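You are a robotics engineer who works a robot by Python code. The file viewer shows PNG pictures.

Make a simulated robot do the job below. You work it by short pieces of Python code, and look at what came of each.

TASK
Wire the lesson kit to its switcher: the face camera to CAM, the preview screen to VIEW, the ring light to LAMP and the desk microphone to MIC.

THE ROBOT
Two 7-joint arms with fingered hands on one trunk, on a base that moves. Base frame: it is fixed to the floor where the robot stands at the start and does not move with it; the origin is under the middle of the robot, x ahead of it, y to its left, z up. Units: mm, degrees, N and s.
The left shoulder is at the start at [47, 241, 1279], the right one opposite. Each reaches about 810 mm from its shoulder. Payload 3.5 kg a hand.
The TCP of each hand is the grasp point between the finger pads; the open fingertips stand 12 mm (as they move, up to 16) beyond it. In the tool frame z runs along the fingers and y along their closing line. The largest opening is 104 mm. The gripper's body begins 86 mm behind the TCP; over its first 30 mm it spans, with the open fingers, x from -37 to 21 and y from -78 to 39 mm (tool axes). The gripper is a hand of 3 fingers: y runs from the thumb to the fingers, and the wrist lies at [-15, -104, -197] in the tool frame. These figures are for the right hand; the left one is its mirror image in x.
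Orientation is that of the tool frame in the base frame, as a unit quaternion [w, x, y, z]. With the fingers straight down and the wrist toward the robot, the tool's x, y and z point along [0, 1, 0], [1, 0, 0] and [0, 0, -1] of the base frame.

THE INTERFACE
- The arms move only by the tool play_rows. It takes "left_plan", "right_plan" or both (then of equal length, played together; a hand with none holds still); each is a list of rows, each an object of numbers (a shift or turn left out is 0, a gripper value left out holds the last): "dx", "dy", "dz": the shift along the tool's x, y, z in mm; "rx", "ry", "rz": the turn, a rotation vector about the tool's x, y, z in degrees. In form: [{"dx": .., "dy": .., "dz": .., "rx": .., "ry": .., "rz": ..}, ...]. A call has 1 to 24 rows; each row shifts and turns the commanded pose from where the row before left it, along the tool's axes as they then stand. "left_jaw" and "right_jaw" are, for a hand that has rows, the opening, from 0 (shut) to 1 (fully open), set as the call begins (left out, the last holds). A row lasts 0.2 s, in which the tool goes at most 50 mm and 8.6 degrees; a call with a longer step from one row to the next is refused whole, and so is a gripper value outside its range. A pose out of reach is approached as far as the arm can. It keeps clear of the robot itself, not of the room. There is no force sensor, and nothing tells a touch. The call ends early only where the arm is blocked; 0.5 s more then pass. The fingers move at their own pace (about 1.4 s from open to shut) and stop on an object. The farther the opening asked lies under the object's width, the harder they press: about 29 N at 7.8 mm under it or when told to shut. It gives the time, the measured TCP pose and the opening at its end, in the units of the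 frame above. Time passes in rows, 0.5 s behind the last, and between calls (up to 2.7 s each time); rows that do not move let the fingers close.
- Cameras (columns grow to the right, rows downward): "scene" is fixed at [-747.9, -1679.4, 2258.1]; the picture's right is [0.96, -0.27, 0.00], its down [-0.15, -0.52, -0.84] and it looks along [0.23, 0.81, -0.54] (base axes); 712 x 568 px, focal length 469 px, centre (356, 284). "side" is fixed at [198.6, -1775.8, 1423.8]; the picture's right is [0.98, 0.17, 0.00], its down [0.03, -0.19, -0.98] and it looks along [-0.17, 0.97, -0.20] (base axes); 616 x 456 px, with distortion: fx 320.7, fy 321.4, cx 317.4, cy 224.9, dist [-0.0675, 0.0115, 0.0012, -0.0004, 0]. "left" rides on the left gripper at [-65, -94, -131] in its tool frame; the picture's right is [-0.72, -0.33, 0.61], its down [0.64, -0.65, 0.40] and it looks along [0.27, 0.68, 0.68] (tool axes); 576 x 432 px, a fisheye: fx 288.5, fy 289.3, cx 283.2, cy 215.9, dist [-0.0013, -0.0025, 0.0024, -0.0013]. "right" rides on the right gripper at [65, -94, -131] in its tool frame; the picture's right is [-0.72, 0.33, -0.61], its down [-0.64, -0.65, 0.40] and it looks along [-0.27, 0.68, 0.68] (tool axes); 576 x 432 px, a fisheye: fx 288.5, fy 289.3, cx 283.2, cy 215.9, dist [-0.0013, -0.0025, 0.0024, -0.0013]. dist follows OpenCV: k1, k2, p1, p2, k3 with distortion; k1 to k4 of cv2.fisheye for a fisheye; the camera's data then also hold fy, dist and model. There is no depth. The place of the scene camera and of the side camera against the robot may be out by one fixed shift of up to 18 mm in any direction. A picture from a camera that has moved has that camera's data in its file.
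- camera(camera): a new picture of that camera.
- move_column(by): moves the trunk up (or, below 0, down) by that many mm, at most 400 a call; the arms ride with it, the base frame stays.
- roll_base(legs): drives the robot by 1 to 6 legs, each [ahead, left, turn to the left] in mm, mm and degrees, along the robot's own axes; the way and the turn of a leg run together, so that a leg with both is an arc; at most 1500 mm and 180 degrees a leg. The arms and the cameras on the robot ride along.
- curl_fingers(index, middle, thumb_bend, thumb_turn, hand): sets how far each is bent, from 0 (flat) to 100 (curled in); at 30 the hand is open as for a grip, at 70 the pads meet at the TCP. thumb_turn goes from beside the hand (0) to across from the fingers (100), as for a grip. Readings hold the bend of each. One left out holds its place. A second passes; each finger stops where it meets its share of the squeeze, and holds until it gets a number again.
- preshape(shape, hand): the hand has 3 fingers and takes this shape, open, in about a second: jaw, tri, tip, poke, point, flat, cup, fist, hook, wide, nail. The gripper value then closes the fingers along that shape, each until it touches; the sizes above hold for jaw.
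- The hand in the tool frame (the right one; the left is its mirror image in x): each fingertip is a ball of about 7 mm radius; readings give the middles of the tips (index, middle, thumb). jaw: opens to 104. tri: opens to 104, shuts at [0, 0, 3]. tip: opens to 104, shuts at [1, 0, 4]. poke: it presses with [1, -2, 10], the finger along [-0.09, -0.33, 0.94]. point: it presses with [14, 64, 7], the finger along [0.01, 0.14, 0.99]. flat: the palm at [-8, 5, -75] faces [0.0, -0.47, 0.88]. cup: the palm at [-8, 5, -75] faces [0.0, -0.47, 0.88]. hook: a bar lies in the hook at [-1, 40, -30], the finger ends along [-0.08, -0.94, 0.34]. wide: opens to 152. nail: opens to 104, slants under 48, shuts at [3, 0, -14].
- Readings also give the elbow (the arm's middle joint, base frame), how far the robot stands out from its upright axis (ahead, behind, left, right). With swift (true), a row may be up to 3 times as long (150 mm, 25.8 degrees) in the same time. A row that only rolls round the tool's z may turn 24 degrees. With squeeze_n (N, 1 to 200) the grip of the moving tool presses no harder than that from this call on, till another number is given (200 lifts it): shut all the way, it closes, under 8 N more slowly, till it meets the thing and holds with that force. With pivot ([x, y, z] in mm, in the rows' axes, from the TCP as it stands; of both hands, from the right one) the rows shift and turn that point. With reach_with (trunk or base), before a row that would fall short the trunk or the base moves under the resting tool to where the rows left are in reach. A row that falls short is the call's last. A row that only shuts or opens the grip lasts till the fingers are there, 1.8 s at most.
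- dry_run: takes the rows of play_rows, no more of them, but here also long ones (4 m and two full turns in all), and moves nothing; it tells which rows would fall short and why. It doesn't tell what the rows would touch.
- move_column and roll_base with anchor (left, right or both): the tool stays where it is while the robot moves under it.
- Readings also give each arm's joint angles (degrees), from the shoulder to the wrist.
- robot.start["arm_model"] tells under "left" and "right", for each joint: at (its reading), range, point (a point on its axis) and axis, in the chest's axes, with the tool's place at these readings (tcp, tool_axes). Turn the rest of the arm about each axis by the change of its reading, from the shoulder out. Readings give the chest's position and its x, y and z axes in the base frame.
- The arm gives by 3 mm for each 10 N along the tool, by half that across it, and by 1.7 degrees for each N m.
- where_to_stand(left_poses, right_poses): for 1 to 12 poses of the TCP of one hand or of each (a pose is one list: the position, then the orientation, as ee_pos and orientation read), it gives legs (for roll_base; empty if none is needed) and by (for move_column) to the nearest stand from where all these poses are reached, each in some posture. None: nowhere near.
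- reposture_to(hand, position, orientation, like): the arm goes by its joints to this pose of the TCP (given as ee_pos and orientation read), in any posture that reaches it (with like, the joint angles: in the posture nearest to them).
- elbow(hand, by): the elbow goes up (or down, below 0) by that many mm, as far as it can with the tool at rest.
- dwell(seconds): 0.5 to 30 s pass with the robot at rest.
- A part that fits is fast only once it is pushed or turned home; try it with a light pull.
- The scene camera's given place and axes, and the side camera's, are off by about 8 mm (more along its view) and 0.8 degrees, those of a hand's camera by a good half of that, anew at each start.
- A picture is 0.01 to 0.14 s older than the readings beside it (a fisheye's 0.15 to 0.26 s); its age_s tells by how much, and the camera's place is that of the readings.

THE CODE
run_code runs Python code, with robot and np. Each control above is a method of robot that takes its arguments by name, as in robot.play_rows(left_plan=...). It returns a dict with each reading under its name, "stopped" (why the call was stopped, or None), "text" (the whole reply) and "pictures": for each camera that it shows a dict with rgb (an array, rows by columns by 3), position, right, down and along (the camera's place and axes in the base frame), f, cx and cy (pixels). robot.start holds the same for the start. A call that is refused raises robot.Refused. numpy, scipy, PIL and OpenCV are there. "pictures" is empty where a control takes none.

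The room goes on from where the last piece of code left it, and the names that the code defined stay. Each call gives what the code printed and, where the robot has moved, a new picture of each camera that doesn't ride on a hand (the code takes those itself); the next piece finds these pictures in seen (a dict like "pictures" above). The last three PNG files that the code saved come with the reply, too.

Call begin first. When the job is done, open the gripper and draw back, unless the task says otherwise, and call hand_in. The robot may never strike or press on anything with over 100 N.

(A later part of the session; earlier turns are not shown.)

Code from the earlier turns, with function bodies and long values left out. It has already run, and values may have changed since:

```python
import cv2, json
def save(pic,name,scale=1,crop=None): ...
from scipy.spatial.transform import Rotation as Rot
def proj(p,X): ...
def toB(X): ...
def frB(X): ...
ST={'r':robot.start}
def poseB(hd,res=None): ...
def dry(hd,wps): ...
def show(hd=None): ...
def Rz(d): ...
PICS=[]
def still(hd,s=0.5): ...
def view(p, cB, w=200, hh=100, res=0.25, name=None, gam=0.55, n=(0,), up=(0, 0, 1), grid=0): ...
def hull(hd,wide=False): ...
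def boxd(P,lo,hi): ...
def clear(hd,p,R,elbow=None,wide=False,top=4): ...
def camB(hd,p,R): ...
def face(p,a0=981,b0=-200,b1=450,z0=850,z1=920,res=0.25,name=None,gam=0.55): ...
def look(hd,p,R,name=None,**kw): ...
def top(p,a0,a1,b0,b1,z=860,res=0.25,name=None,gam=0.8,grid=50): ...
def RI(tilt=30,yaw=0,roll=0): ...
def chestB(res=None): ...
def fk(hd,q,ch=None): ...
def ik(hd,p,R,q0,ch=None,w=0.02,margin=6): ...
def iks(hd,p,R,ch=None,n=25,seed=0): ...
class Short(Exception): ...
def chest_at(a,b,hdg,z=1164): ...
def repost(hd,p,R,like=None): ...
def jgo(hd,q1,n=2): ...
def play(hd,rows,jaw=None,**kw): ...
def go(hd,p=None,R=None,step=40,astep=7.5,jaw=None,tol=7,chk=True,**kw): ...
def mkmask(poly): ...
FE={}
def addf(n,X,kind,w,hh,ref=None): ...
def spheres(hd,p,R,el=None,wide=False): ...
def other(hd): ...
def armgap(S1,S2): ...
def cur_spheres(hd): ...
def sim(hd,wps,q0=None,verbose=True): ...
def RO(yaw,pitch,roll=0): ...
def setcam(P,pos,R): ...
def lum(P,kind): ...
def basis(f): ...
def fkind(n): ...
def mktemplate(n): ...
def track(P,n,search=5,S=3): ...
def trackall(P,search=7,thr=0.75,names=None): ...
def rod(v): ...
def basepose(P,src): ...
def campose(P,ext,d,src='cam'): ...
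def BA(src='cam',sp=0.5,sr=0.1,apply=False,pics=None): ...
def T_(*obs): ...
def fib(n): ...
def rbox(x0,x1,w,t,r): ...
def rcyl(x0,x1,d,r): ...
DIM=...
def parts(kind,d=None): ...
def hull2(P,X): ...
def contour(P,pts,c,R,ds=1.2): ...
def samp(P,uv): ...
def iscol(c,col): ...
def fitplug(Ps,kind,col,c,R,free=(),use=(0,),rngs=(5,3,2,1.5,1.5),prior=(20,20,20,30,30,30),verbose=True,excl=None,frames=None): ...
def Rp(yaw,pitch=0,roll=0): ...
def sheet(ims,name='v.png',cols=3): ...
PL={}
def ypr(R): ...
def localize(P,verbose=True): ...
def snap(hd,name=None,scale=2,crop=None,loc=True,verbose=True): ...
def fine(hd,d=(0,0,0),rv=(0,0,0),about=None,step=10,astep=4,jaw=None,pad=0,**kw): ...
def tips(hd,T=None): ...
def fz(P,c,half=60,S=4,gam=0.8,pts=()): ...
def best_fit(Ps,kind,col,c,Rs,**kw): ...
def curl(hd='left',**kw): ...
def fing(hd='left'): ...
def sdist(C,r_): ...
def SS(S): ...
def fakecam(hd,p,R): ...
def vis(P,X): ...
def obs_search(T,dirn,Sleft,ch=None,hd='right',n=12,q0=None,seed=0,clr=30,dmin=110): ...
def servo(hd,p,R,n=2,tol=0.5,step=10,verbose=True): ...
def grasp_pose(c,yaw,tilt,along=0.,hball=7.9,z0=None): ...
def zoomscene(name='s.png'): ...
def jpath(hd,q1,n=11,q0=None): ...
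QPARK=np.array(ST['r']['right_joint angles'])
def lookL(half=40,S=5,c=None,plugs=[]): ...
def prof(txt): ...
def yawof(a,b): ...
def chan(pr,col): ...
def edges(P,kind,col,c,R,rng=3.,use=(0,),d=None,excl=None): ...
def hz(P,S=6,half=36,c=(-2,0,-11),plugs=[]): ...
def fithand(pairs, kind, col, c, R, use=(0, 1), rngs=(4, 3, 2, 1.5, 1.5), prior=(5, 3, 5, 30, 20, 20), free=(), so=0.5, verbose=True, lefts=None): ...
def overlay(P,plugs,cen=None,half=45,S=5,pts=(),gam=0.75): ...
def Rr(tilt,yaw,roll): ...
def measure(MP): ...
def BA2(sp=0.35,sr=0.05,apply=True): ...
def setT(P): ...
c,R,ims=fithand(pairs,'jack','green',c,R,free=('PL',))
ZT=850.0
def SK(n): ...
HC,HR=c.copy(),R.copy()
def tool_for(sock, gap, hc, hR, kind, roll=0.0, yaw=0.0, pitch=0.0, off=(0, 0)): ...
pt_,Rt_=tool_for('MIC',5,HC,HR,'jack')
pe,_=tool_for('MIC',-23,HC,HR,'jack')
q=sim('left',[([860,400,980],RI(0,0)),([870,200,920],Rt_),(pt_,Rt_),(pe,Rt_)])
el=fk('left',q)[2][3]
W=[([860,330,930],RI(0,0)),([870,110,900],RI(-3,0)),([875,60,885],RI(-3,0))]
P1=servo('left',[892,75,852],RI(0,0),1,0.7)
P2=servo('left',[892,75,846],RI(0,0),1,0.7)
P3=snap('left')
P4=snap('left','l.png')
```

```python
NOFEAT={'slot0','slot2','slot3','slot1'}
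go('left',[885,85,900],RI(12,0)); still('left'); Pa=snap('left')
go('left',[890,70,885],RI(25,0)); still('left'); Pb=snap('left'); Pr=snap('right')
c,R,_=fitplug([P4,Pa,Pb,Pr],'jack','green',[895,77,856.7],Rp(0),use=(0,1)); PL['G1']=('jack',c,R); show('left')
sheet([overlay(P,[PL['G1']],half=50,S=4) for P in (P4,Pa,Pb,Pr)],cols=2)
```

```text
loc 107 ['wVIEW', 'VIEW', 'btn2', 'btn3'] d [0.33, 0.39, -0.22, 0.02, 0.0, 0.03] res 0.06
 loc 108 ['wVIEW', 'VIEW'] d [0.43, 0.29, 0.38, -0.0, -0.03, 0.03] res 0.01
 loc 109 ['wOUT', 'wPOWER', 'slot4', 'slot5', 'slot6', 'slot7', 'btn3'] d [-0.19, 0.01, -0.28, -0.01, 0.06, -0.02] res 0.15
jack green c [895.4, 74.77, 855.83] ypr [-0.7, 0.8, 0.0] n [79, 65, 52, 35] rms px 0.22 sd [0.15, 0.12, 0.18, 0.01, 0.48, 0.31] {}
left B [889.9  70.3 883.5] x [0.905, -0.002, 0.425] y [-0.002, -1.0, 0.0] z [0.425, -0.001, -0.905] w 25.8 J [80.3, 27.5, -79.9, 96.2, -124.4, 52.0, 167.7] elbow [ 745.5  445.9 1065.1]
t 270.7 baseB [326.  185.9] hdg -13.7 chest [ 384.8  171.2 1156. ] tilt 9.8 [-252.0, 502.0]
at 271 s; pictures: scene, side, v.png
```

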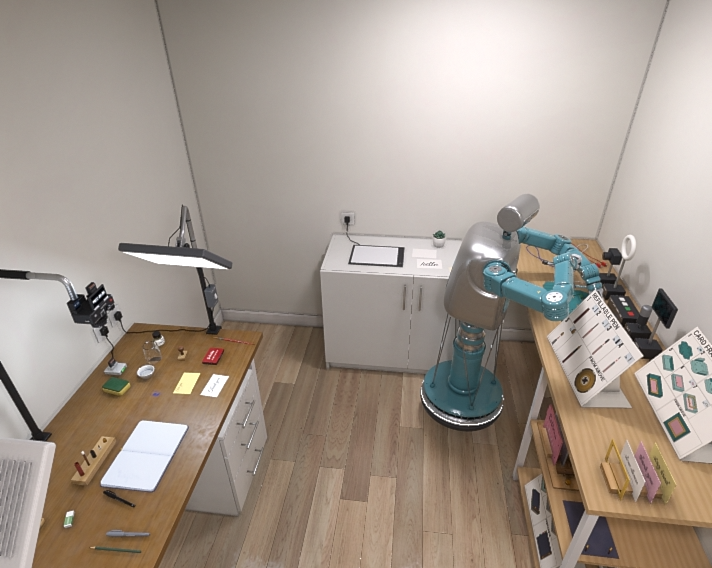

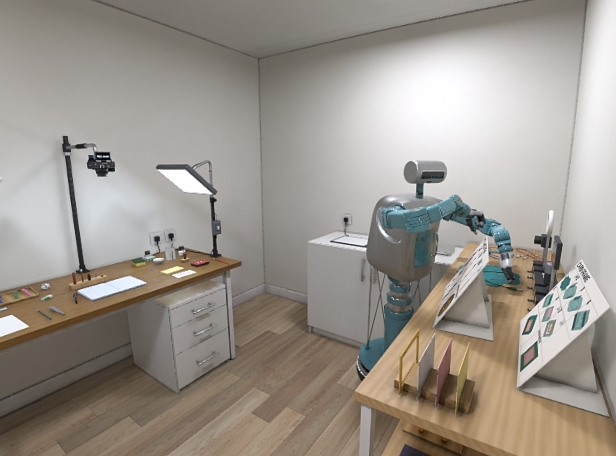

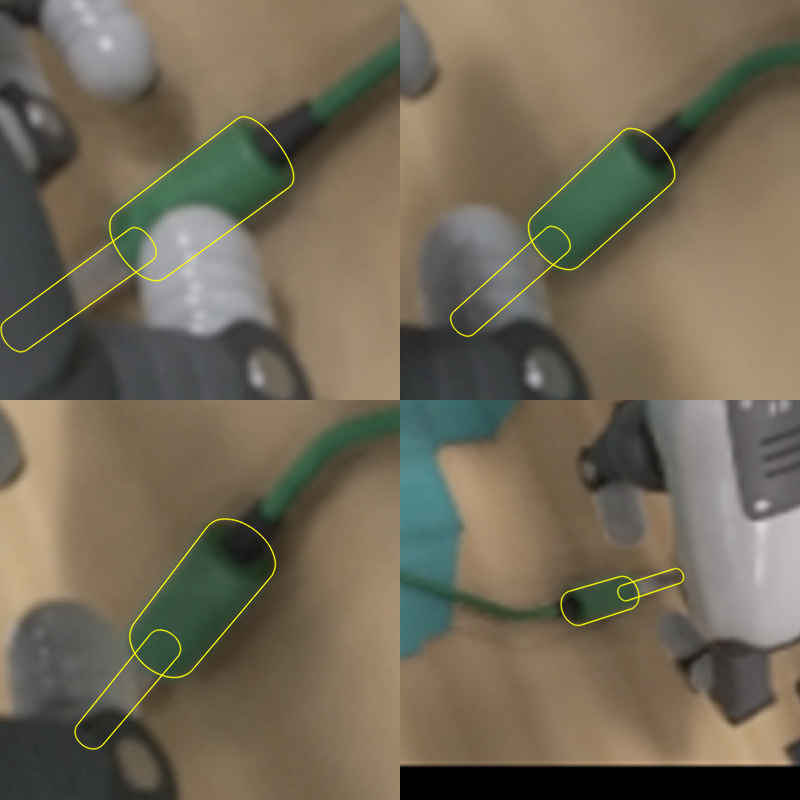

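```python
go('left',[870,200,930],RI(20,-10)); go('left',[840,330,980],RI(25,-10)); show('left')
q0=np.array(ST['r']['left_joint angles']); p,R=poseB('left')
q1,e=ik('left',p,R,q0*[1,1,1,1,1,-1,1]+[0,0,0,0,180,0,-180]); print(q1,e); jpath('left',q1)
```

```text
left B [839.2 331.3 983.9] x [0.895, -0.156, 0.417] y [-0.171, -0.985, -0.002] z [0.411, -0.07, -0.909] w 25.7 J [79.4, 78.5, -64.4, 122.4, -78.6, 54.9, 125.4] elbow [ 615.4  659.8 1133.5]
t 273.2 baseB [326.  185.9] hdg -13.7 chest [ 385.1  171.7 1158.4] tilt 9.8 [-252.0, 502.0]
[ 79.4  78.3 -64.4 122.3 101.2 -54.9 -54.4] 3.76013956014247e-05
0.0 [838.4 331.8 984.3] [ 613.8  662.1 1137. ] [('camhead', (130, 11)), ('table', (140, 11))] gap 200
0.1 [ 826.4  279.8 1025.2] [ 613.9  662.  1137. ] [('camhead', (145, 9)), ('plant', (167, 'fore'))] gap 152
0.2 [ 830.4  247.  1076.7] [ 613.9  662.  1136.9] [('camhead', (154, 9)), ('plant', (167, 'fore'))] gap 126
0.3 [ 851.9  236.2 1124.7] [ 614.   661.9 1136.9] [('ring', (149, 11)), ('camhead', (155, 9))] gap 131
0.4 [ 885.8  244.8 1155.4] [ 614.1  661.9 1136.9] [('ring', (120, 11)), ('rstalk', (139, 11))] gap 160
0.5 [ 921.9  266.1 1160.2] [ 614.2  661.8 1136.8] [('ring', (90, 11)), ('rstalk', (111, 11))] gap 193
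0.6 [ 948.2  291.6 1138.6] [ 614.3  661.8 1136.8] [('ring', (69, 11)), ('rstalk', (84, 11))] gap 214
0.7 [ 955.   313.7 1098. ] [ 614.3  661.7 1136.8] [('camhead', (56, 11)), ('ring', (60, 10))] gap 224
0.8 [ 937.5  327.8 1050.5] [ 614.4  661.7 1136.7] [('camhead', (50, 11)), ('ring', (74, 10))] gap 223
0.9 [ 897.   333.  1009.1] [ 614.5  661.6 1136.7] [('camhead', (82, 11)), ('ring', (119, 8))] gap 213
1.0 [839.2 331.3 983.9] [ 614.6  661.6 1136.7] [('camhead', (129, 11)), ('table', (139, 11))] gap 199
at 273 s; pictures: scene, side
```

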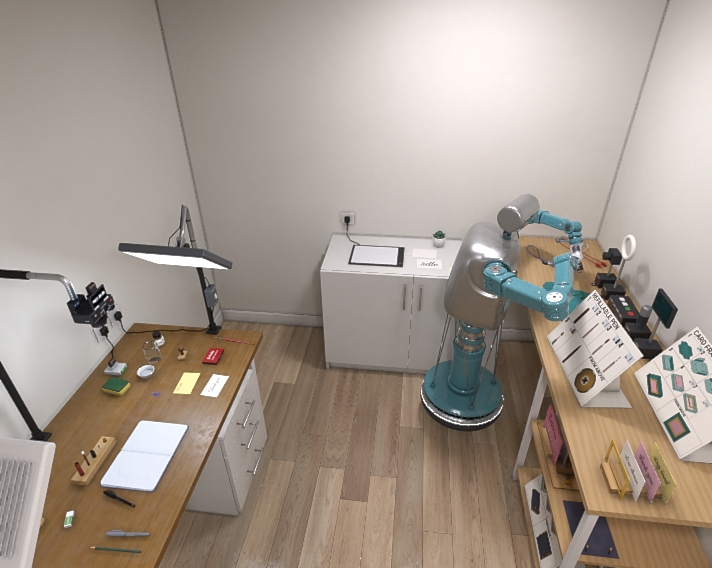

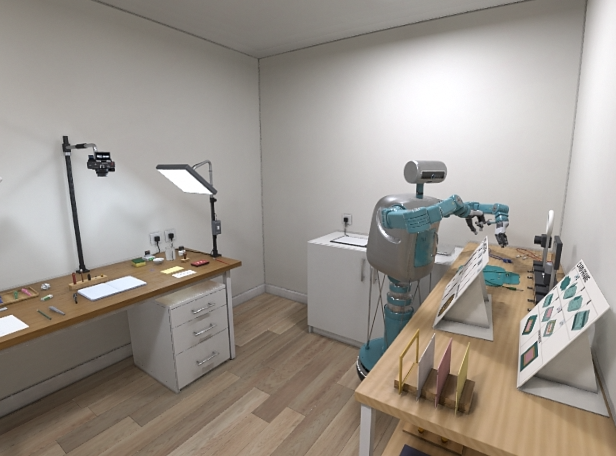

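```python
def flip():
    q0=np.array(ST['r']['left_joint angles']); p,R=poseB('left'); s=1 if q0[5]>0 else -1
    q1,e=ik('left',p,R,q0*[1,1,1,1,1,-1,1]+[0,0,0,0,180*s,0,-180*s]); assert e<1
    w=min(min(clear('left',*fk('left',q0+(q1-q0)*t)[:2],top=1)[0][1][0],sdist(fk('left',q0+(q1-q0)*t)[0][None],12)[0]) for t in np.linspace(0,1,15)); print('flip clearance',w)
    assert w>50
    jgo('left',q1,3)
go('left',[810,345,985],RI(25,-15)); flip(); show('left')
W=[([870,200,930],RI(25,0)),([892,75,880],RI(25,0))]; sim('left',W+[([960,77,870],RI(25,0))])
for w in W: go('left',*w)
show('left')
```

```text
flip clearance 48.7465412693017
Traceback (most recent call last):
  File "code68", line 8, in <module>
    go('left',[810,345,985],RI(25,-15)); flip(); show('left')
                                         ~~~~^^
  File "code68", line 6, in flip
    assert w>50
           ^^^^
AssertionError
at 274 s; pictures: scene, side
```

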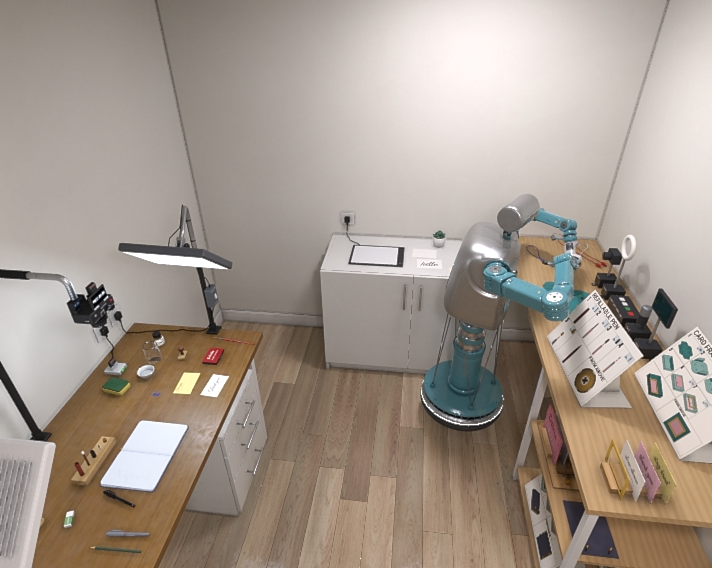

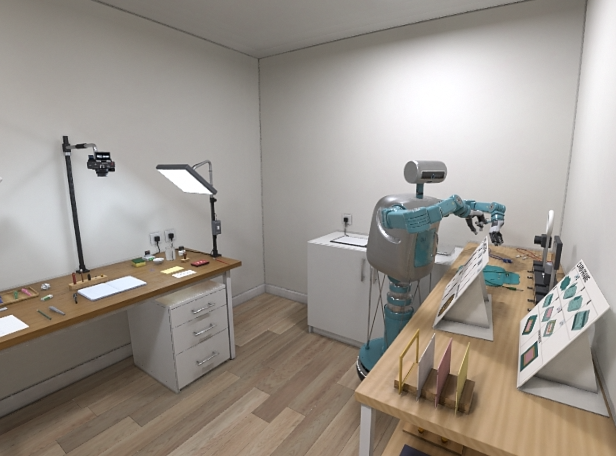

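```python
go('left',[790,310,985],RI(25,-20)); flip(); show('left')
W=[([870,200,930],RI(25,0)),([892,75,880],RI(25,0))]; sim('left',W+[([960,77,870],RI(25,0))])
for w in W: go('left',*w)
show('left')
```

```text
flip clearance 93.37514223180779
[ 78.  80. -63. 130. -15.  18.  60.] [80.6, 80.6, -66.4, 129.9, -12.2, 18.3, 58.0]
[ 78.  80. -63. 130.  45. -18.  -0.] [78.4, 80.1, -63.8, 129.5, 45.6, -17.9, 0.0]
[ 77.  80. -63. 130. 105. -54. -60.] [74.9, 79.9, -60.5, 129.8, 105.0, -54.6, -60.1]
left B [790.9 309.5 982.8] x [0.847, -0.308, 0.434] y [-0.343, -0.939, 0.004] z [0.406, -0.153, -0.901] w 25.7 J [74.9, 79.9, -60.5, 129.8, 105.0, -54.6, -60.1] elbow [ 607.2  665.2 1133.6]
t 280.8 baseB [326.  185.9] hdg -13.7 chest [ 386.1  170.8 1157.4] tilt 9.8 [-252.0, 502.0]
[870. 200. 930.] err 0.0 q [ 75.  51. -68. 117.  65. -57. -20.] el [ 705.  565. 1077.] worst [('table', (85, 11)), ('sw', (109, 11))] end [('table', (85, 11)), ('sw', (109, 11))] armgap 123
[892.  75. 880.] err 0.0 q [ 75.  27. -73.  96.  54. -55. -16.] el [ 741.  446. 1043.] worst [('table', (35, 11)), ('sw', (81, 11))] end [('table', (35, 11)), ('sw', (81, 11))] armgap 66
[960.  77. 870.] err 0.0 q [ 77.  22. -72.  77.  64. -50. -33.] el [ 746.  421. 1049.] worst [('sw', (13, 11)), ('table', (25, 11))] end [('sw', (13, 11)), ('table', (25, 11))] armgap 96
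left B [891.1  76.6 881.6] x [0.906, 0.004, 0.422] y [0.004, -1.0, 0.0] z [0.422, 0.002, -0.906] w 25.7 J [74.3, 26.9, -73.7, 95.6, 53.3, -54.8, -16.2] elbow [ 737.3  447.8 1045.8]
t 283.6 baseB [326.  185.9] hdg -13.7 chest [ 383.6  171.3 1163.1] tilt 9.5 [-257.0, 497.0]
at 284 s; pictures: scene, side
```

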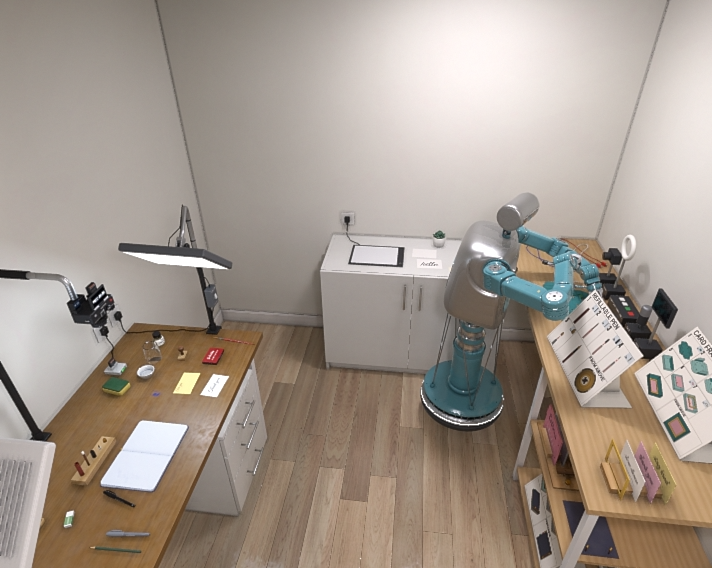

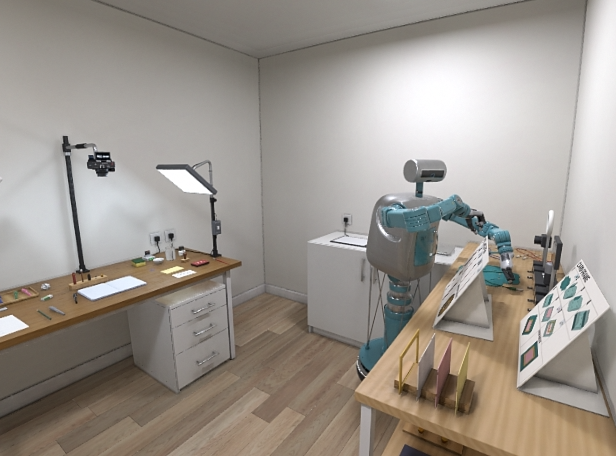

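```python
el=toB(ST['r']['left_elbow']); SL=spheres('left',[892,75,850],RI(25),el)+spheres('left',[935,77,870],RI(25),el)+spheres('left',[965,77,870],RI(25),el)
o=obs_search(SK('MIC')-[15,0,0],[-0.2,-0.85,0.5],SL,n=24,clr=40)
for x in o[3:7]: print(round(x['cost']),x['q'].round(),x['p'].round(),x['v'].round(),round(x['clr']),round(x['gap']))
```

```text
311 q [ 115.   13. -114.   57.  -18.   31.   43.] tcp [1022.   39. 1073.] z [0.88, 0.14, -0.46] el [ 619. -178. 1226.] clr 39 gap 67 v [ -54. -161.  213.] D 272 vis 71
390 q [ 119.   17. -124.   63.  116.  -83.  115.] tcp [ 862. -110.  966.] z [-0.06, 0.5, -0.87] el [ 604. -199. 1246.] clr 36 gap 139 v [ -23. -172.  235.] D 293 vis 31
496 q [108.  19. -96.  58.  96. -63. -74.] tcp [ 968. -118. 1008.] z [0.46, -0.46, -0.76] el [ 611. -206. 1200.] clr 37 gap 122 v [-119. -226.  237.] D 349 vis 75
536 [106.  13. -91.  49.  85. -79. -22.] [ 925. -130. 1001.] [-123. -152.  254.] 37 141
544 [102.  31. -82.  77.  62. -76.  32.] [ 920. -165. 1021.] [-125. -153.  256.] 38 182
560 [ 99.  28. -74.  72.  59. -81.  17.] [ 926. -174. 1030.] [-126. -162.  261.] 36 193
573 [ 116.   34. -108.   84.   74.  -50.   55.] [ 936. -134. 1022.] [-123. -146.  262.] 38 179
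at 284 s; pictures: none, as the robot has not moved
```

```python
def nail_pose(c,yaw,tilt,along,z0,hball=9.4):
    R=RI(tilt,yaw); mid=np.array([c[0],c[1],z0+hball])+along*(Rz(yaw)@[1,0,0]); return mid-R@np.array([-2.3,-1.0,-14.4]),R
still('left'); Pc=snap('left')
c,R,_=fitplug([P4,Pa,Pb,Pr,Pc],'jack','green',*PL['G1'][1:],use=(0,1)); PL['G1']=('jack',c,R)
pg,Rg=nail_pose(c,0,25,-2.75,ZT)
P1=servo('left',pg+[0,0,6],Rg,2,0.6)
P2=servo('left',pg,Rg,1,0.6); print(tips('left',P2['T']))
c2,R2,_=fitplug([P2],'jack','green',c,R,prior=(2,2,0.1,1,0.1,3))
play('left',[{}],jaw=0.0,squeeze_n=10); still('left'); fing(); A1=snap('left')
fine('left',[0,0,23],step=8,squeeze_n=15); still('left'); fing(); A2=snap('left')
hc0=P2['T'][1].T@(c-P2['T'][0]); hR0=P2['T'][1].T@R; print(hc0,hR0[:,0].round(3).tolist())
ims=[overlay(P2,[PL['G1']],half=40,S=5)]
for P in(A1,A2):
    hc,hR,im=fithand([(P,None)],'jack','green',hc0,hR0,prior=(3,0.5,3,1,20,1),rngs=(4,2,1.5)); ims+=im
sheet(ims)
```

```text
loc 110 ['wVIEW', 'VIEW'] d [0.27, 0.16, 0.34, -0.01, -0.02, 0.02] res 0.03
jack green c [895.44, 74.68, 855.67] ypr [-0.7, 1.0, 0.0] n [77, 65, 57, 39, 34] rms px 0.22 sd [0.14, 0.1, 0.15, 0.01, 0.44, 0.3] {}
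  servo err [10.48, -2.63, -28.12] [0.12, 0.11, -0.1] 2
  servo err [0.63, -2.32, 0.41] [0.08, 0.1, -0.03] 3
  servo err [-0.49, -0.5, 0.74] [0.11, 0.15, -0.08] 3
  servo err [-0.48, -0.51, -5.27] [0.11, 0.15, -0.08] 3
  servo err [-0.2, 0.5, -1.34] [-0.46, 0.08, 0.51] 3
[[892.9  53.7 860.3]
 [889.2  76.6 895.3]
 [893.1  94.4 861.7]]
jack green c [896.98, 74.36, 855.65] ypr [-1.7, 1.0, 0.0] n [27] rms px 0.14 sd [0.24, 0.14, 0.1, 0.01, 0.1, 0.56] {}
nail [74.0, 99.0, 50.0, 100.0] [[-3.1, 10.7, -15.0], [8.2, -3.8, -57.1], [-2.9, -14.6, -14.7]] 8.8
 loc 116 ['wVIEW', 'wMIC', 'VIEW'] d [-0.19, -0.24, 0.55, -0.03, -0.01, -0.01] res 0.03
nail [74.0, 100.0, 50.0, 100.0] [[-2.8, 10.1, -12.6], [7.8, -3.1, -59.2], [-2.9, -14.6, -14.7]] 8.0
 loc 117 ['wVIEW', 'VIEW'] d [0.42, 0.62, 0.06, 0.01, -0.01, 0.04] res 0.02
[-2.1 -1.5 -8.7] [0.913, 0.002, 0.408]
inhand c [-1.79, -1.47, -10.35] u [0.914, 0.003, 0.405] w [-0.001, -1.0, 0.008] tip [38.67, -1.35, 7.58] n [14] {}
  offs []
inhand c [-1.67, -1.42, -10.23] u [0.931, 0.002, 0.365] w [-0.001, -1.0, 0.008] tip [39.53, -1.34, 5.91] n [8] {}
  offs []
at 290 s; pictures: scene, side, v.png
```

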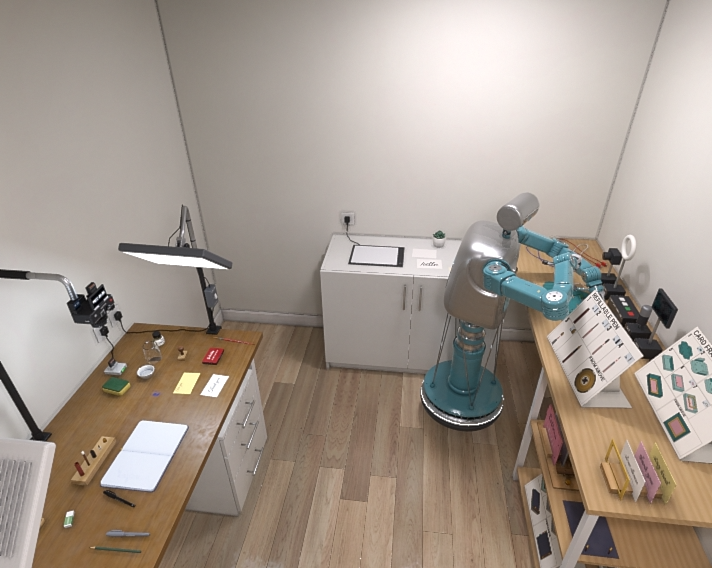

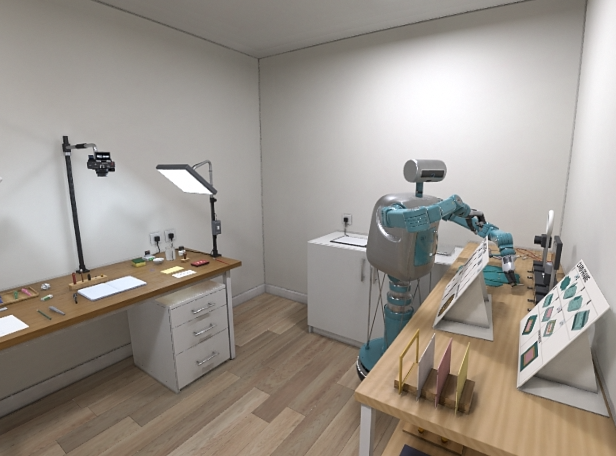

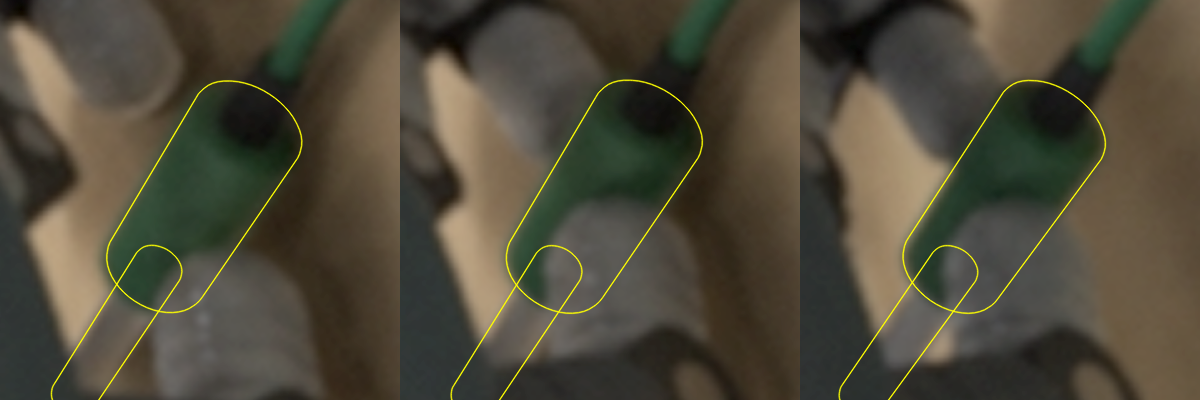

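```python
TH_=dict(g=1.5,dv=9,pin=5)
def iscol(c,col):
    r,g,b=c[...,0],c[...,1],c[...,2]
    if col=='blue': return (b>1.4*r+4)&(b>1.22*g)
    if col=='red': return (r>1.8*g+3)&(r>1.8*b+3)
    if col=='green': return (g>1.2*r+2)&(g>1.15*b)
    if col=='white': return (c.min(-1)>70)&(r<1.2*b)
def edges(P,kind,col,c,R,rng=3.,use=(0,),d=None,excl=None):
    ps=parts(kind,d); hs=[contour(P,p_,c,R) for p_ in ps]; out=[]; ts=np.arange(-rng-4,rng+4.01,0.25); ex=P.get('ex')
    for k in use:
        for i,j,t,n in hs[k][0]:
            Xl=ps[k][i]*(1-t)+ps[k][j]*t; u=proj(P,frB(c+R@Xl))
            if not(6<u[0]<570 and 6<u[1]<426) or np.hypot(u[0]-283,u[1]-216)>314: continue
            if ex is not None and ex[int(round(u[1])),int(round(u[0]))]: continue
            if any(cv2.pointPolygonTest(hs[m][1].astype(np.float32),(float(u[0]),float(u[1])),True)>-1.5 for m in range(3) if m!=k): continue
            tg=np.array([-n[1],n[0]]); pr=samp(P,u+ts[None,:,None]*n+np.array([-1.2,-.6,0,.6,1.2])[:,None,None]*tg).mean(0); tt=ts[2:-2]
            if k==1:
                if rng>2: continue
                g=np.linalg.norm(pr[4:]-pr[:-4],axis=1); m=np.argmax(np.where(abs(tt)<=rng,g,-1e9))
                if g[m]<TH_['pin'] or abs(tt[m])>=rng-0.01: continue
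            else:
                ch=chan(pr,col); g=-(ch[4:]-ch[:-4]); m=np.argmax(np.where(abs(tt)<=rng,g,-1e9))
                if g[m]<TH_['g'] or abs(tt[m])>=rng-0.01: continue
                cin,cout=pr[m+2-7],pr[m+2+9]
                if not iscol(cin,col) or (col!='white' and iscol(cout,col)): continue
                dv=cin-cout
                if np.linalg.norm(dv)<TH_['dv']: continue
                ch=pr@dv/np.linalg.norm(dv); g=-(ch[4:]-ch[:-4]); m0=m; m=m0-6+np.argmax(g[m0-6:m0+7])
                if abs(m-m0)>=6: continue
            den=g[m-1]+g[m+1]-2*g[m]; s=tt[m]+(0.25*(g[m-1]-g[m+1])/(2*den) if den<0 else 0)
            out.append((k,i,j,t,n,u+s*n))
    return out
# own-hand occluders for the nail pinch (2x picture coordinates)
def nailmask():
    m=np.zeros((432,576),np.uint8)
    cv2.fillPoly(m,[(np.array([(300,430),(440,430),(490,520),(505,570),(522,615),(540,612),(532,580),(545,556),(575,546),(600,562),(612,610),(640,650),(600,720),(300,720)])/2).astype(np.int32)],1)
    return m
def own(P,kind,col,hc,hR,prior=(3,0.4,3,1,20,0.6),use=(0,1),mask=None,S=8,half=36,rngs=(3,2,1.5,1.5),verbose=True):
    P['ex']=mask
    c,R,_=fitplug([P],kind,col,hc,hR,frames=[P['T']],prior=prior,use=use,rngs=rngs,verbose=False)
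    T=P['T']; cw,Rw=T[0]+T[1]@c,T[1]@R; tip=cw+Rw@[DIM[kind]['L']/2+DIM[kind]['PL'],0,0]
    cen=T[0]+T[1]@np.array([0,0,-6.]); im=overlay(P,[(kind,cw,Rw)],cen=cen,half=half,S=S,gam=0.5); o_=proj(P,frB(cen))-half
    E=edges(P,kind,col,cw,Rw,1.5,use)
    for e in E:
        u=(e[5]-o_)*S; cv2.circle(im,(int(round(u[0])),int(round(u[1]))),2,(255,0,0),-1)
    if verbose: print('own',P['id'],'hc',c.round(2).tolist(),'u',R[:,0].round(3).tolist(),'| world ypr',ypr(Rw),'tip',tip.round(2).tolist(),'n',len(E))
    return c,R,im
NM=nailmask(); ims=[]
for P in(P2,A1,A2):
    hc,hR,im=own(P,'jack','green',hc0,hR0,mask=NM); ims.append(im)
sheet(ims,cols=2)
```

```text
own 115 hc [-1.24, -1.54, -8.66] u [0.911, -0.0, 0.412] | world ypr [-0.5, 0.8, 0.0] tip [940.52, 74.32, 856.58] n 67
own 116 hc [-1.26, -1.28, -9.97] u [0.904, 0.005, 0.428] | world ypr [-0.8, -0.3, 0.0] tip [939.88, 73.99, 856.17] n 62
own 117 hc [-0.93, -0.52, -9.07] u [0.924, -0.002, 0.384] | world ypr [-0.3, 2.6, -0.1] tip [940.66, 73.45, 880.47] n 50
at 290 s; pictures: v.png
```

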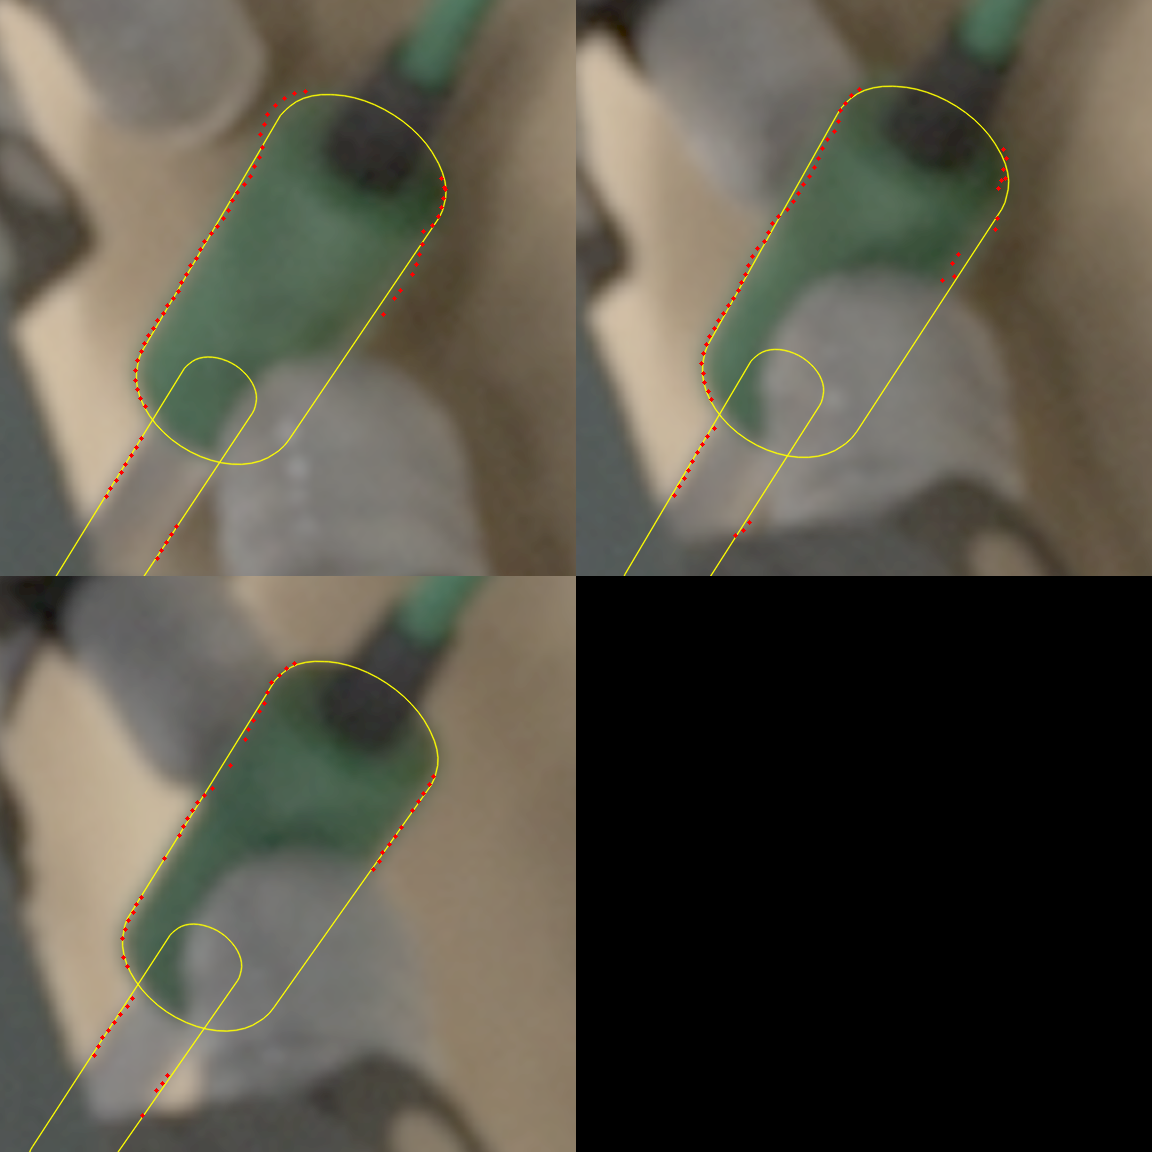

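```python
HP=(3,0.08,3,1,20,0.1)
def sety(hc,hR,y,uy=0.):
    hc=hc.copy(); hc[1]=y; u=hR[:,0].copy(); u[1]=uy; u/=np.linalg.norm(u); w=np.array([0,-1.,0]); w-=u*(w@u); w/=np.linalg.norm(w); return hc,np.c_[u,w,np.cross(u,w)]
hc,hR=sety(hc,hR,-1.6); hc,hR,im=own(A2,'jack','green',hc,hR,HP,mask=NM)
def align(sock,kind,col,hc,hR,gap=3,n=3,off=(0,0),mask=None,roll=0,hp=None,use=(0,1),pitch=0):
    ims=[]
    for i in range(n):
        pt_,Rt_=tool_for(sock,gap,hc,hR,kind,off=off,roll=roll,pitch=pitch); P=snap('left',verbose=False); tp,tR=P['T']
        d=pt_-tp; rv=np.degrees(Rot.from_matrix(Rt_@tR.T).as_rotvec())
        if np.linalg.norm(rv)<0.8:
            tipl=hc+hR@[DIM[kind]['L']/2+DIM[kind]['PL'],0,0]; d=(pt_+Rt_@tipl)-(tp+tR@tipl); rv*=0
        res=fine('left',d,rv,step=10,pad=2); P=snap('left',verbose=False)
        if res['stopped']: raise Short(res['stopped'])
        hc,hR,im=own(P,kind,col,hc,hR,hp or HP,mask=mask,use=use,verbose=False); ims.append(im)
        tip=P['T'][0]+P['T'][1]@(hc+hR@[DIM[kind]['L']/2+DIM[kind]['PL'],0,0])
        print('moved',d.round(2).tolist(),'tip-sock',(tip-SK(sock)).round(2).tolist(),'ypr',ypr(P['T'][1]@hR),'hc',hc.round(2).tolist(),'uz',hR[2,0].round(3),list(P['obs']))
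    return hc,hR,ims,P
hc,hR,ims,P=align('MIC','jack','green',hc,hR,gap=8,n=1,mask=NM)
hc,hR,ims,P=align('MIC','jack','green',hc,hR,gap=3,n=3,mask=NM)
save(P,'l.png',2); sheet(ims[-2:],cols=2)
```

```text
own 117 hc [-1.75, -1.55, -10.45] u [0.922, 0.0, 0.387] | world ypr [-0.4, 2.4, 0.4] tip [939.35, 74.39, 881.2] n 45
moved [28.57, 2.82, 0.22] tip-sock [-7.77, -0.48, -0.3] ypr [-0.1, 0.1, -0.3] hc [-1.53, -1.48, -10.32] uz 0.379 ['wVIEW', 'VIEW', 'btn2', 'btn3']
moved [4.77, 0.46, 0.3] tip-sock [-2.69, -0.02, 0.08] ypr [-0.0, 0.3, -0.3] hc [-1.47, -1.45, -10.25] uz 0.377 ['wVIEW', 'VIEW', 'btn2', 'btn3']
moved [-0.31, 0.02, -0.08] tip-sock [-3.63, -0.15, 1.63] ypr [-0.0, 2.4, -0.3] hc [-2.2, -1.39, -10.49] uz 0.343 ['wVIEW', 'VIEW', 'btn2', 'btn3']
moved [0.19, 0.28, -0.06] tip-sock [-2.76, 0.03, 5.23] ypr [-0.1, 7.3, 0.2] hc [-1.66, -1.39, -10.2] uz 0.22 ['wVIEW', 'VIEW', 'btn2', 'btn3']
at 294 s; pictures: scene, side, l.png, v.png
```

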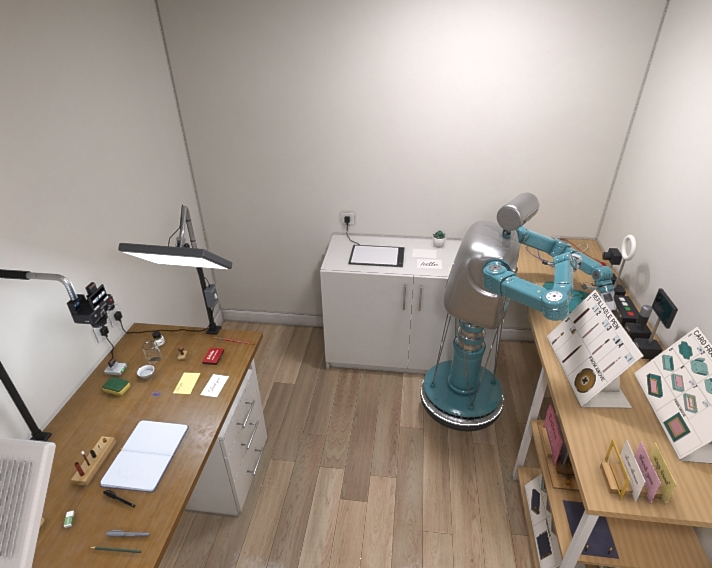

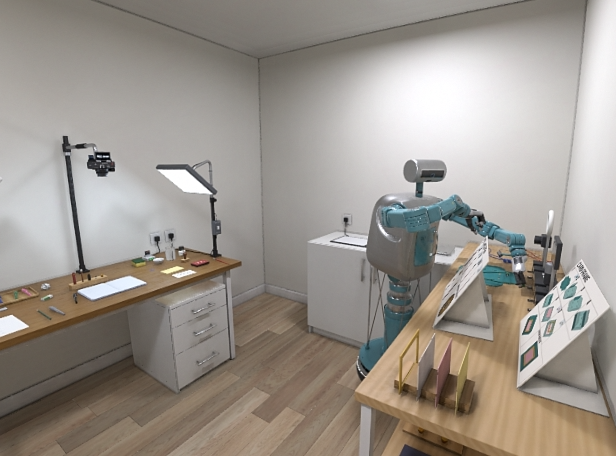

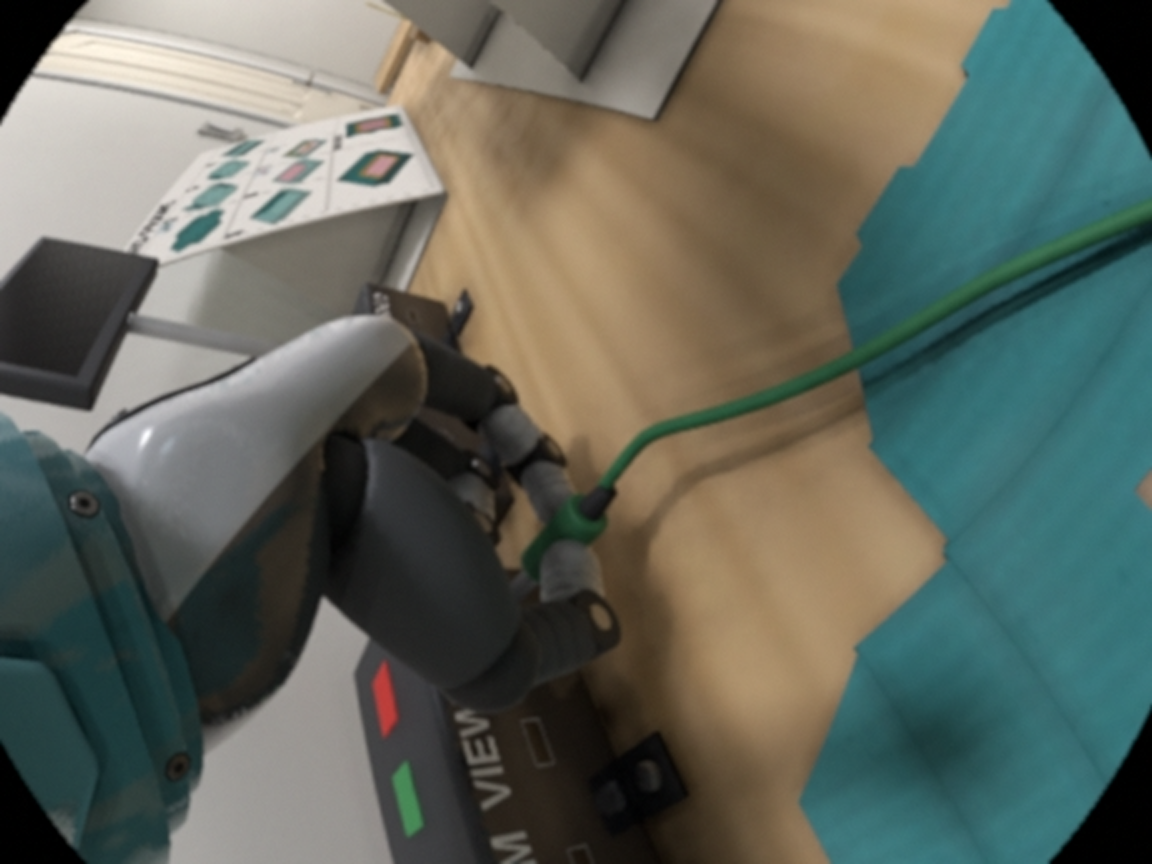

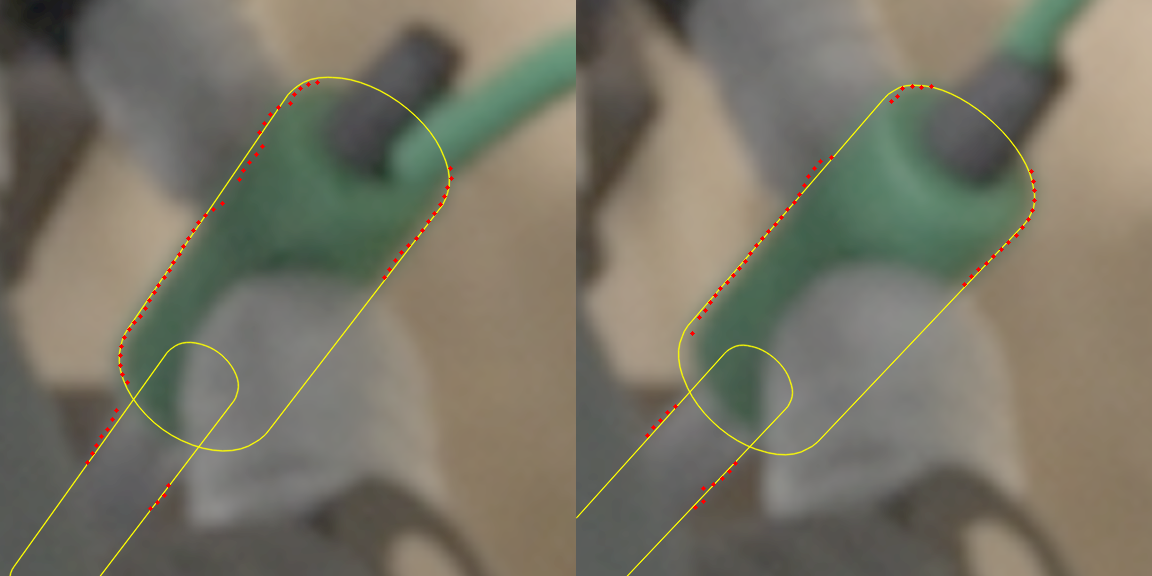

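```python
def hz(P,S=3,half=50,c=(-2,0,-6),plugs=[],gam=0.55): return overlay(P,plugs,cen=P['T'][0]+P['T'][1]@np.array(c,float),half=half,S=S,gam=gam)
old=[P for P in PICS[117:] if P['hand']=='left'][::2]+[PICS[-1]]; print([(P['id'],P['age_s']) for P in old])
new=[]
for i in range(6):
    still('left',0.5); P=snap('left',verbose=False); new.append(P); hc,hR,im=own(P,'jack','green',hc,hR,HP,mask=NM)
fing(); print(ST['r']['t'])
sheet([hz(P) for P in old+new],cols=4)
```

```text
[(117, 0.186), (119, 0.191), (121, 0.19), (123, 0.184), (125, 0.195), (125, 0.195)]
own 126 hc [-3.55, -1.37, -9.72] u [0.928, 0.001, 0.371] | world ypr [-0.0, -1.8, 0.2] tip [972.25, 77.64, 876.8] n 56
own 127 hc [-3.55, -1.37, -9.71] u [0.927, 0.001, 0.375] | world ypr [-0.0, -2.0, 0.2] tip [972.23, 77.68, 876.63] n 60
own 128 hc [-3.52, -1.37, -9.67] u [0.926, 0.001, 0.377] | world ypr [-0.0, -2.2, 0.2] tip [972.31, 77.64, 876.52] n 57
own 129 hc [-3.52, -1.37, -9.7] u [0.926, 0.001, 0.377] | world ypr [-0.0, -2.1, 0.2] tip [972.3, 77.6, 876.57] n 60
own 130 hc [-3.6, -1.36, -9.72] u [0.926, 0.001, 0.377] | world ypr [-0.0, -2.1, 0.2] tip [972.2, 77.59, 876.56] n 60
own 131 hc [-3.63, -1.35, -9.72] u [0.926, 0.001, 0.377] | world ypr [-0.1, -2.1, 0.2] tip [972.17, 77.59, 876.57] n 63
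nail [75.0, 100.0, 50.0, 100.0] [[-5.6, 9.0, -13.4], [7.8, -3.1, -59.2], [-6.0, -14.0, -14.8]] 6.3
297.4
at 297 s; pictures: scene, side, v.png
```

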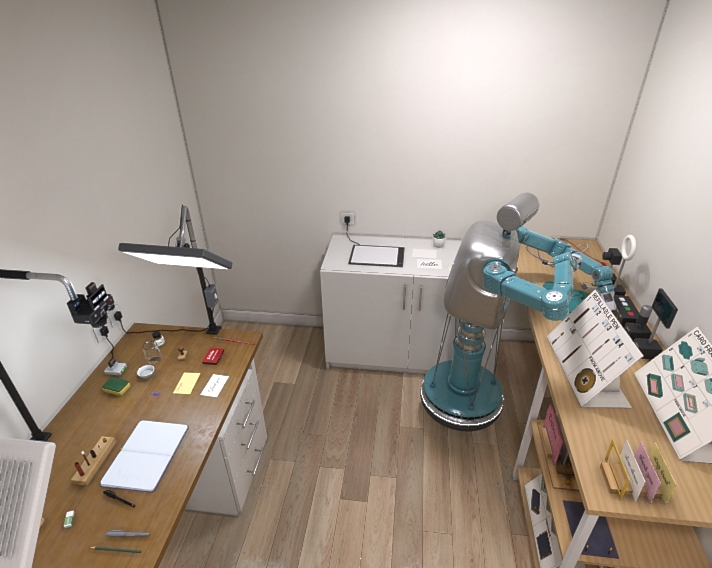

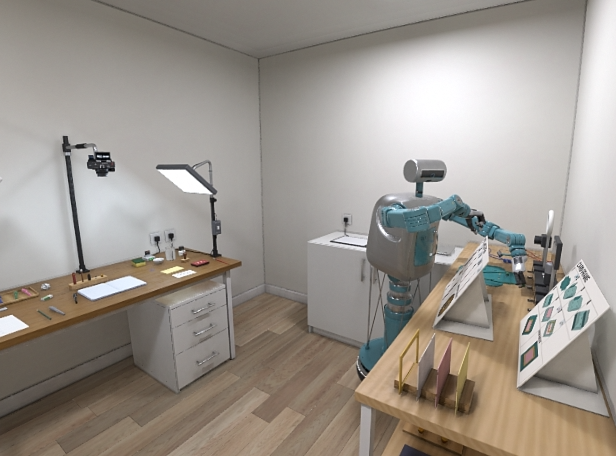

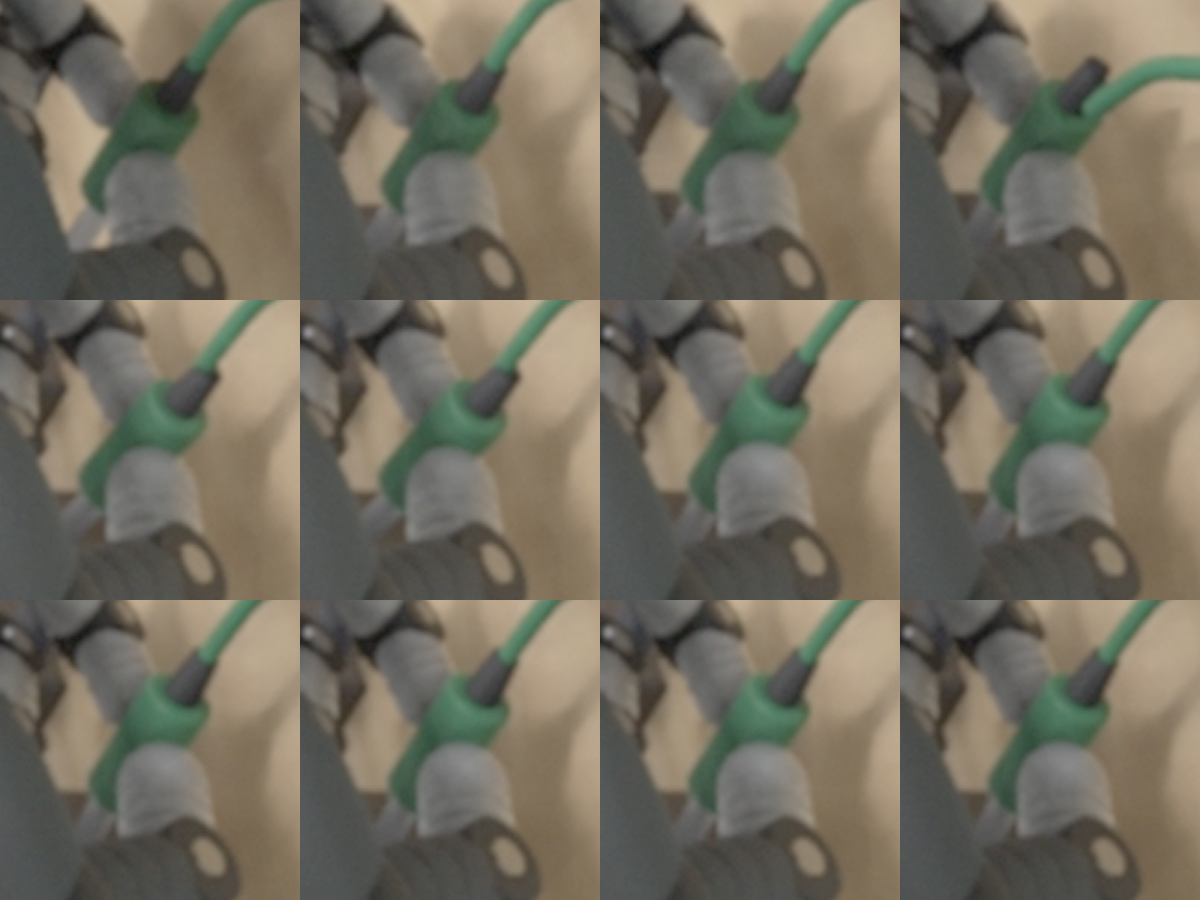

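```python
Pr0=snap('right')
ims=[hz(PICS[-2])]
for i in range(2):
    fine('left',[-5,0,0],pad=1); still('left'); P=snap('left',verbose=False); fing(); hc,hR,im=own(P,'jack','green',hc,hR,HP,mask=NM); ims.append(hz(P)); print(P['T'][0])
Pr1=snap('right')
ims+=[fz(Pr0,SK('MIC')-[40,0,0],50,3,0.6),fz(Pr1,SK('MIC')-[40,0,0],50,3,0.6)]
sheet(ims)
print(ST['r']['text'])
```

```text
loc 132 ['wOUT', 'wPOWER', 'slot4', 'slot6'] d [-0.23, 0.03, -0.23, 0.0, 0.05, -0.0] res 0.2
nail [75.0, 100.0, 50.0, 100.0] [[-5.6, 9.0, -13.4], [7.8, -3.1, -59.2], [-6.0, -14.0, -14.8]] 6.3
own 133 hc [-3.62, -1.36, -9.71] u [0.925, 0.001, 0.38] | world ypr [-0.0, -2.4, 0.3] tip [966.99, 76.9, 877.12] n 59
[929.5  75.6 871.1]
nail [75.0, 100.0, 50.0, 100.0] [[-5.6, 9.0, -13.4], [7.8, -3.1, -59.2], [-6.0, -14.0, -14.8]] 6.3
own 134 hc [-3.53, -1.39, -9.75] u [0.922, 0.001, 0.387] | world ypr [0.0, -2.7, 0.2] tip [961.95, 77.56, 876.87] n 65
[924.4  76.2 871. ]
 loc 135 ['wOUT', 'wPOWER', 'slot4', 'slot5', 'slot6'] d [-0.27, 0.07, -0.23, 0.01, 0.05, -0.01] res 0.2
t: 299.9
left_ee_pos: [879.3, -294.2, 871.3]
left_orientation: [0.033, 0.965, -0.198, 0.171]
left_width: 6.3
left_shape: nail
left_bend: [75.0, 100.0, 50.0, 100.0]
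left_fingertips: [[-5.6, 9.0, -13.4], [7.8, -3.1, -59.2], [-6.0, -14.0, -14.8]]
left_joint angles: [75.6, 23.3, -71.9, 81.8, 65.2, -53.3, -28.3]
left_elbow: [849.3, 100.8, 1049.5]
right_ee_pos: [704.9, -183.8, 1103.9]
right_orientation: [0.11, 0.51, 0.833, 0.186]
right_width: 14.1
right_shape: tip
right_bend: [63.0, 93.0, 64.0, 100.0]
right_fingertips: [[0.1, 13.1, 4.3], [-9.2, -2.5, -46.7], [-0.2, -16.1, 3.7]]
right_joint angles: [107.5, 42.6, -80.5, 132.8, 68.8, -43.6, 41.5]
right_elbow: [369.1, -487.9, 1196.5]
trunk travel left (down, up): [-257.0, 497.0]
robot x, y, heading: [372.8, 42.7, -36.9]
stands out: [627.0, 240.0, 408.0, 489.0]
chest position: [420.1, 6.5, 1163.1]
chest axes: [[0.7872, -0.5944, -0.1644], [0.6026, 0.798, 0.0], [0.1312, -0.0991, 0.9864]]
at 300 s; pictures: scene, side, v.png
```

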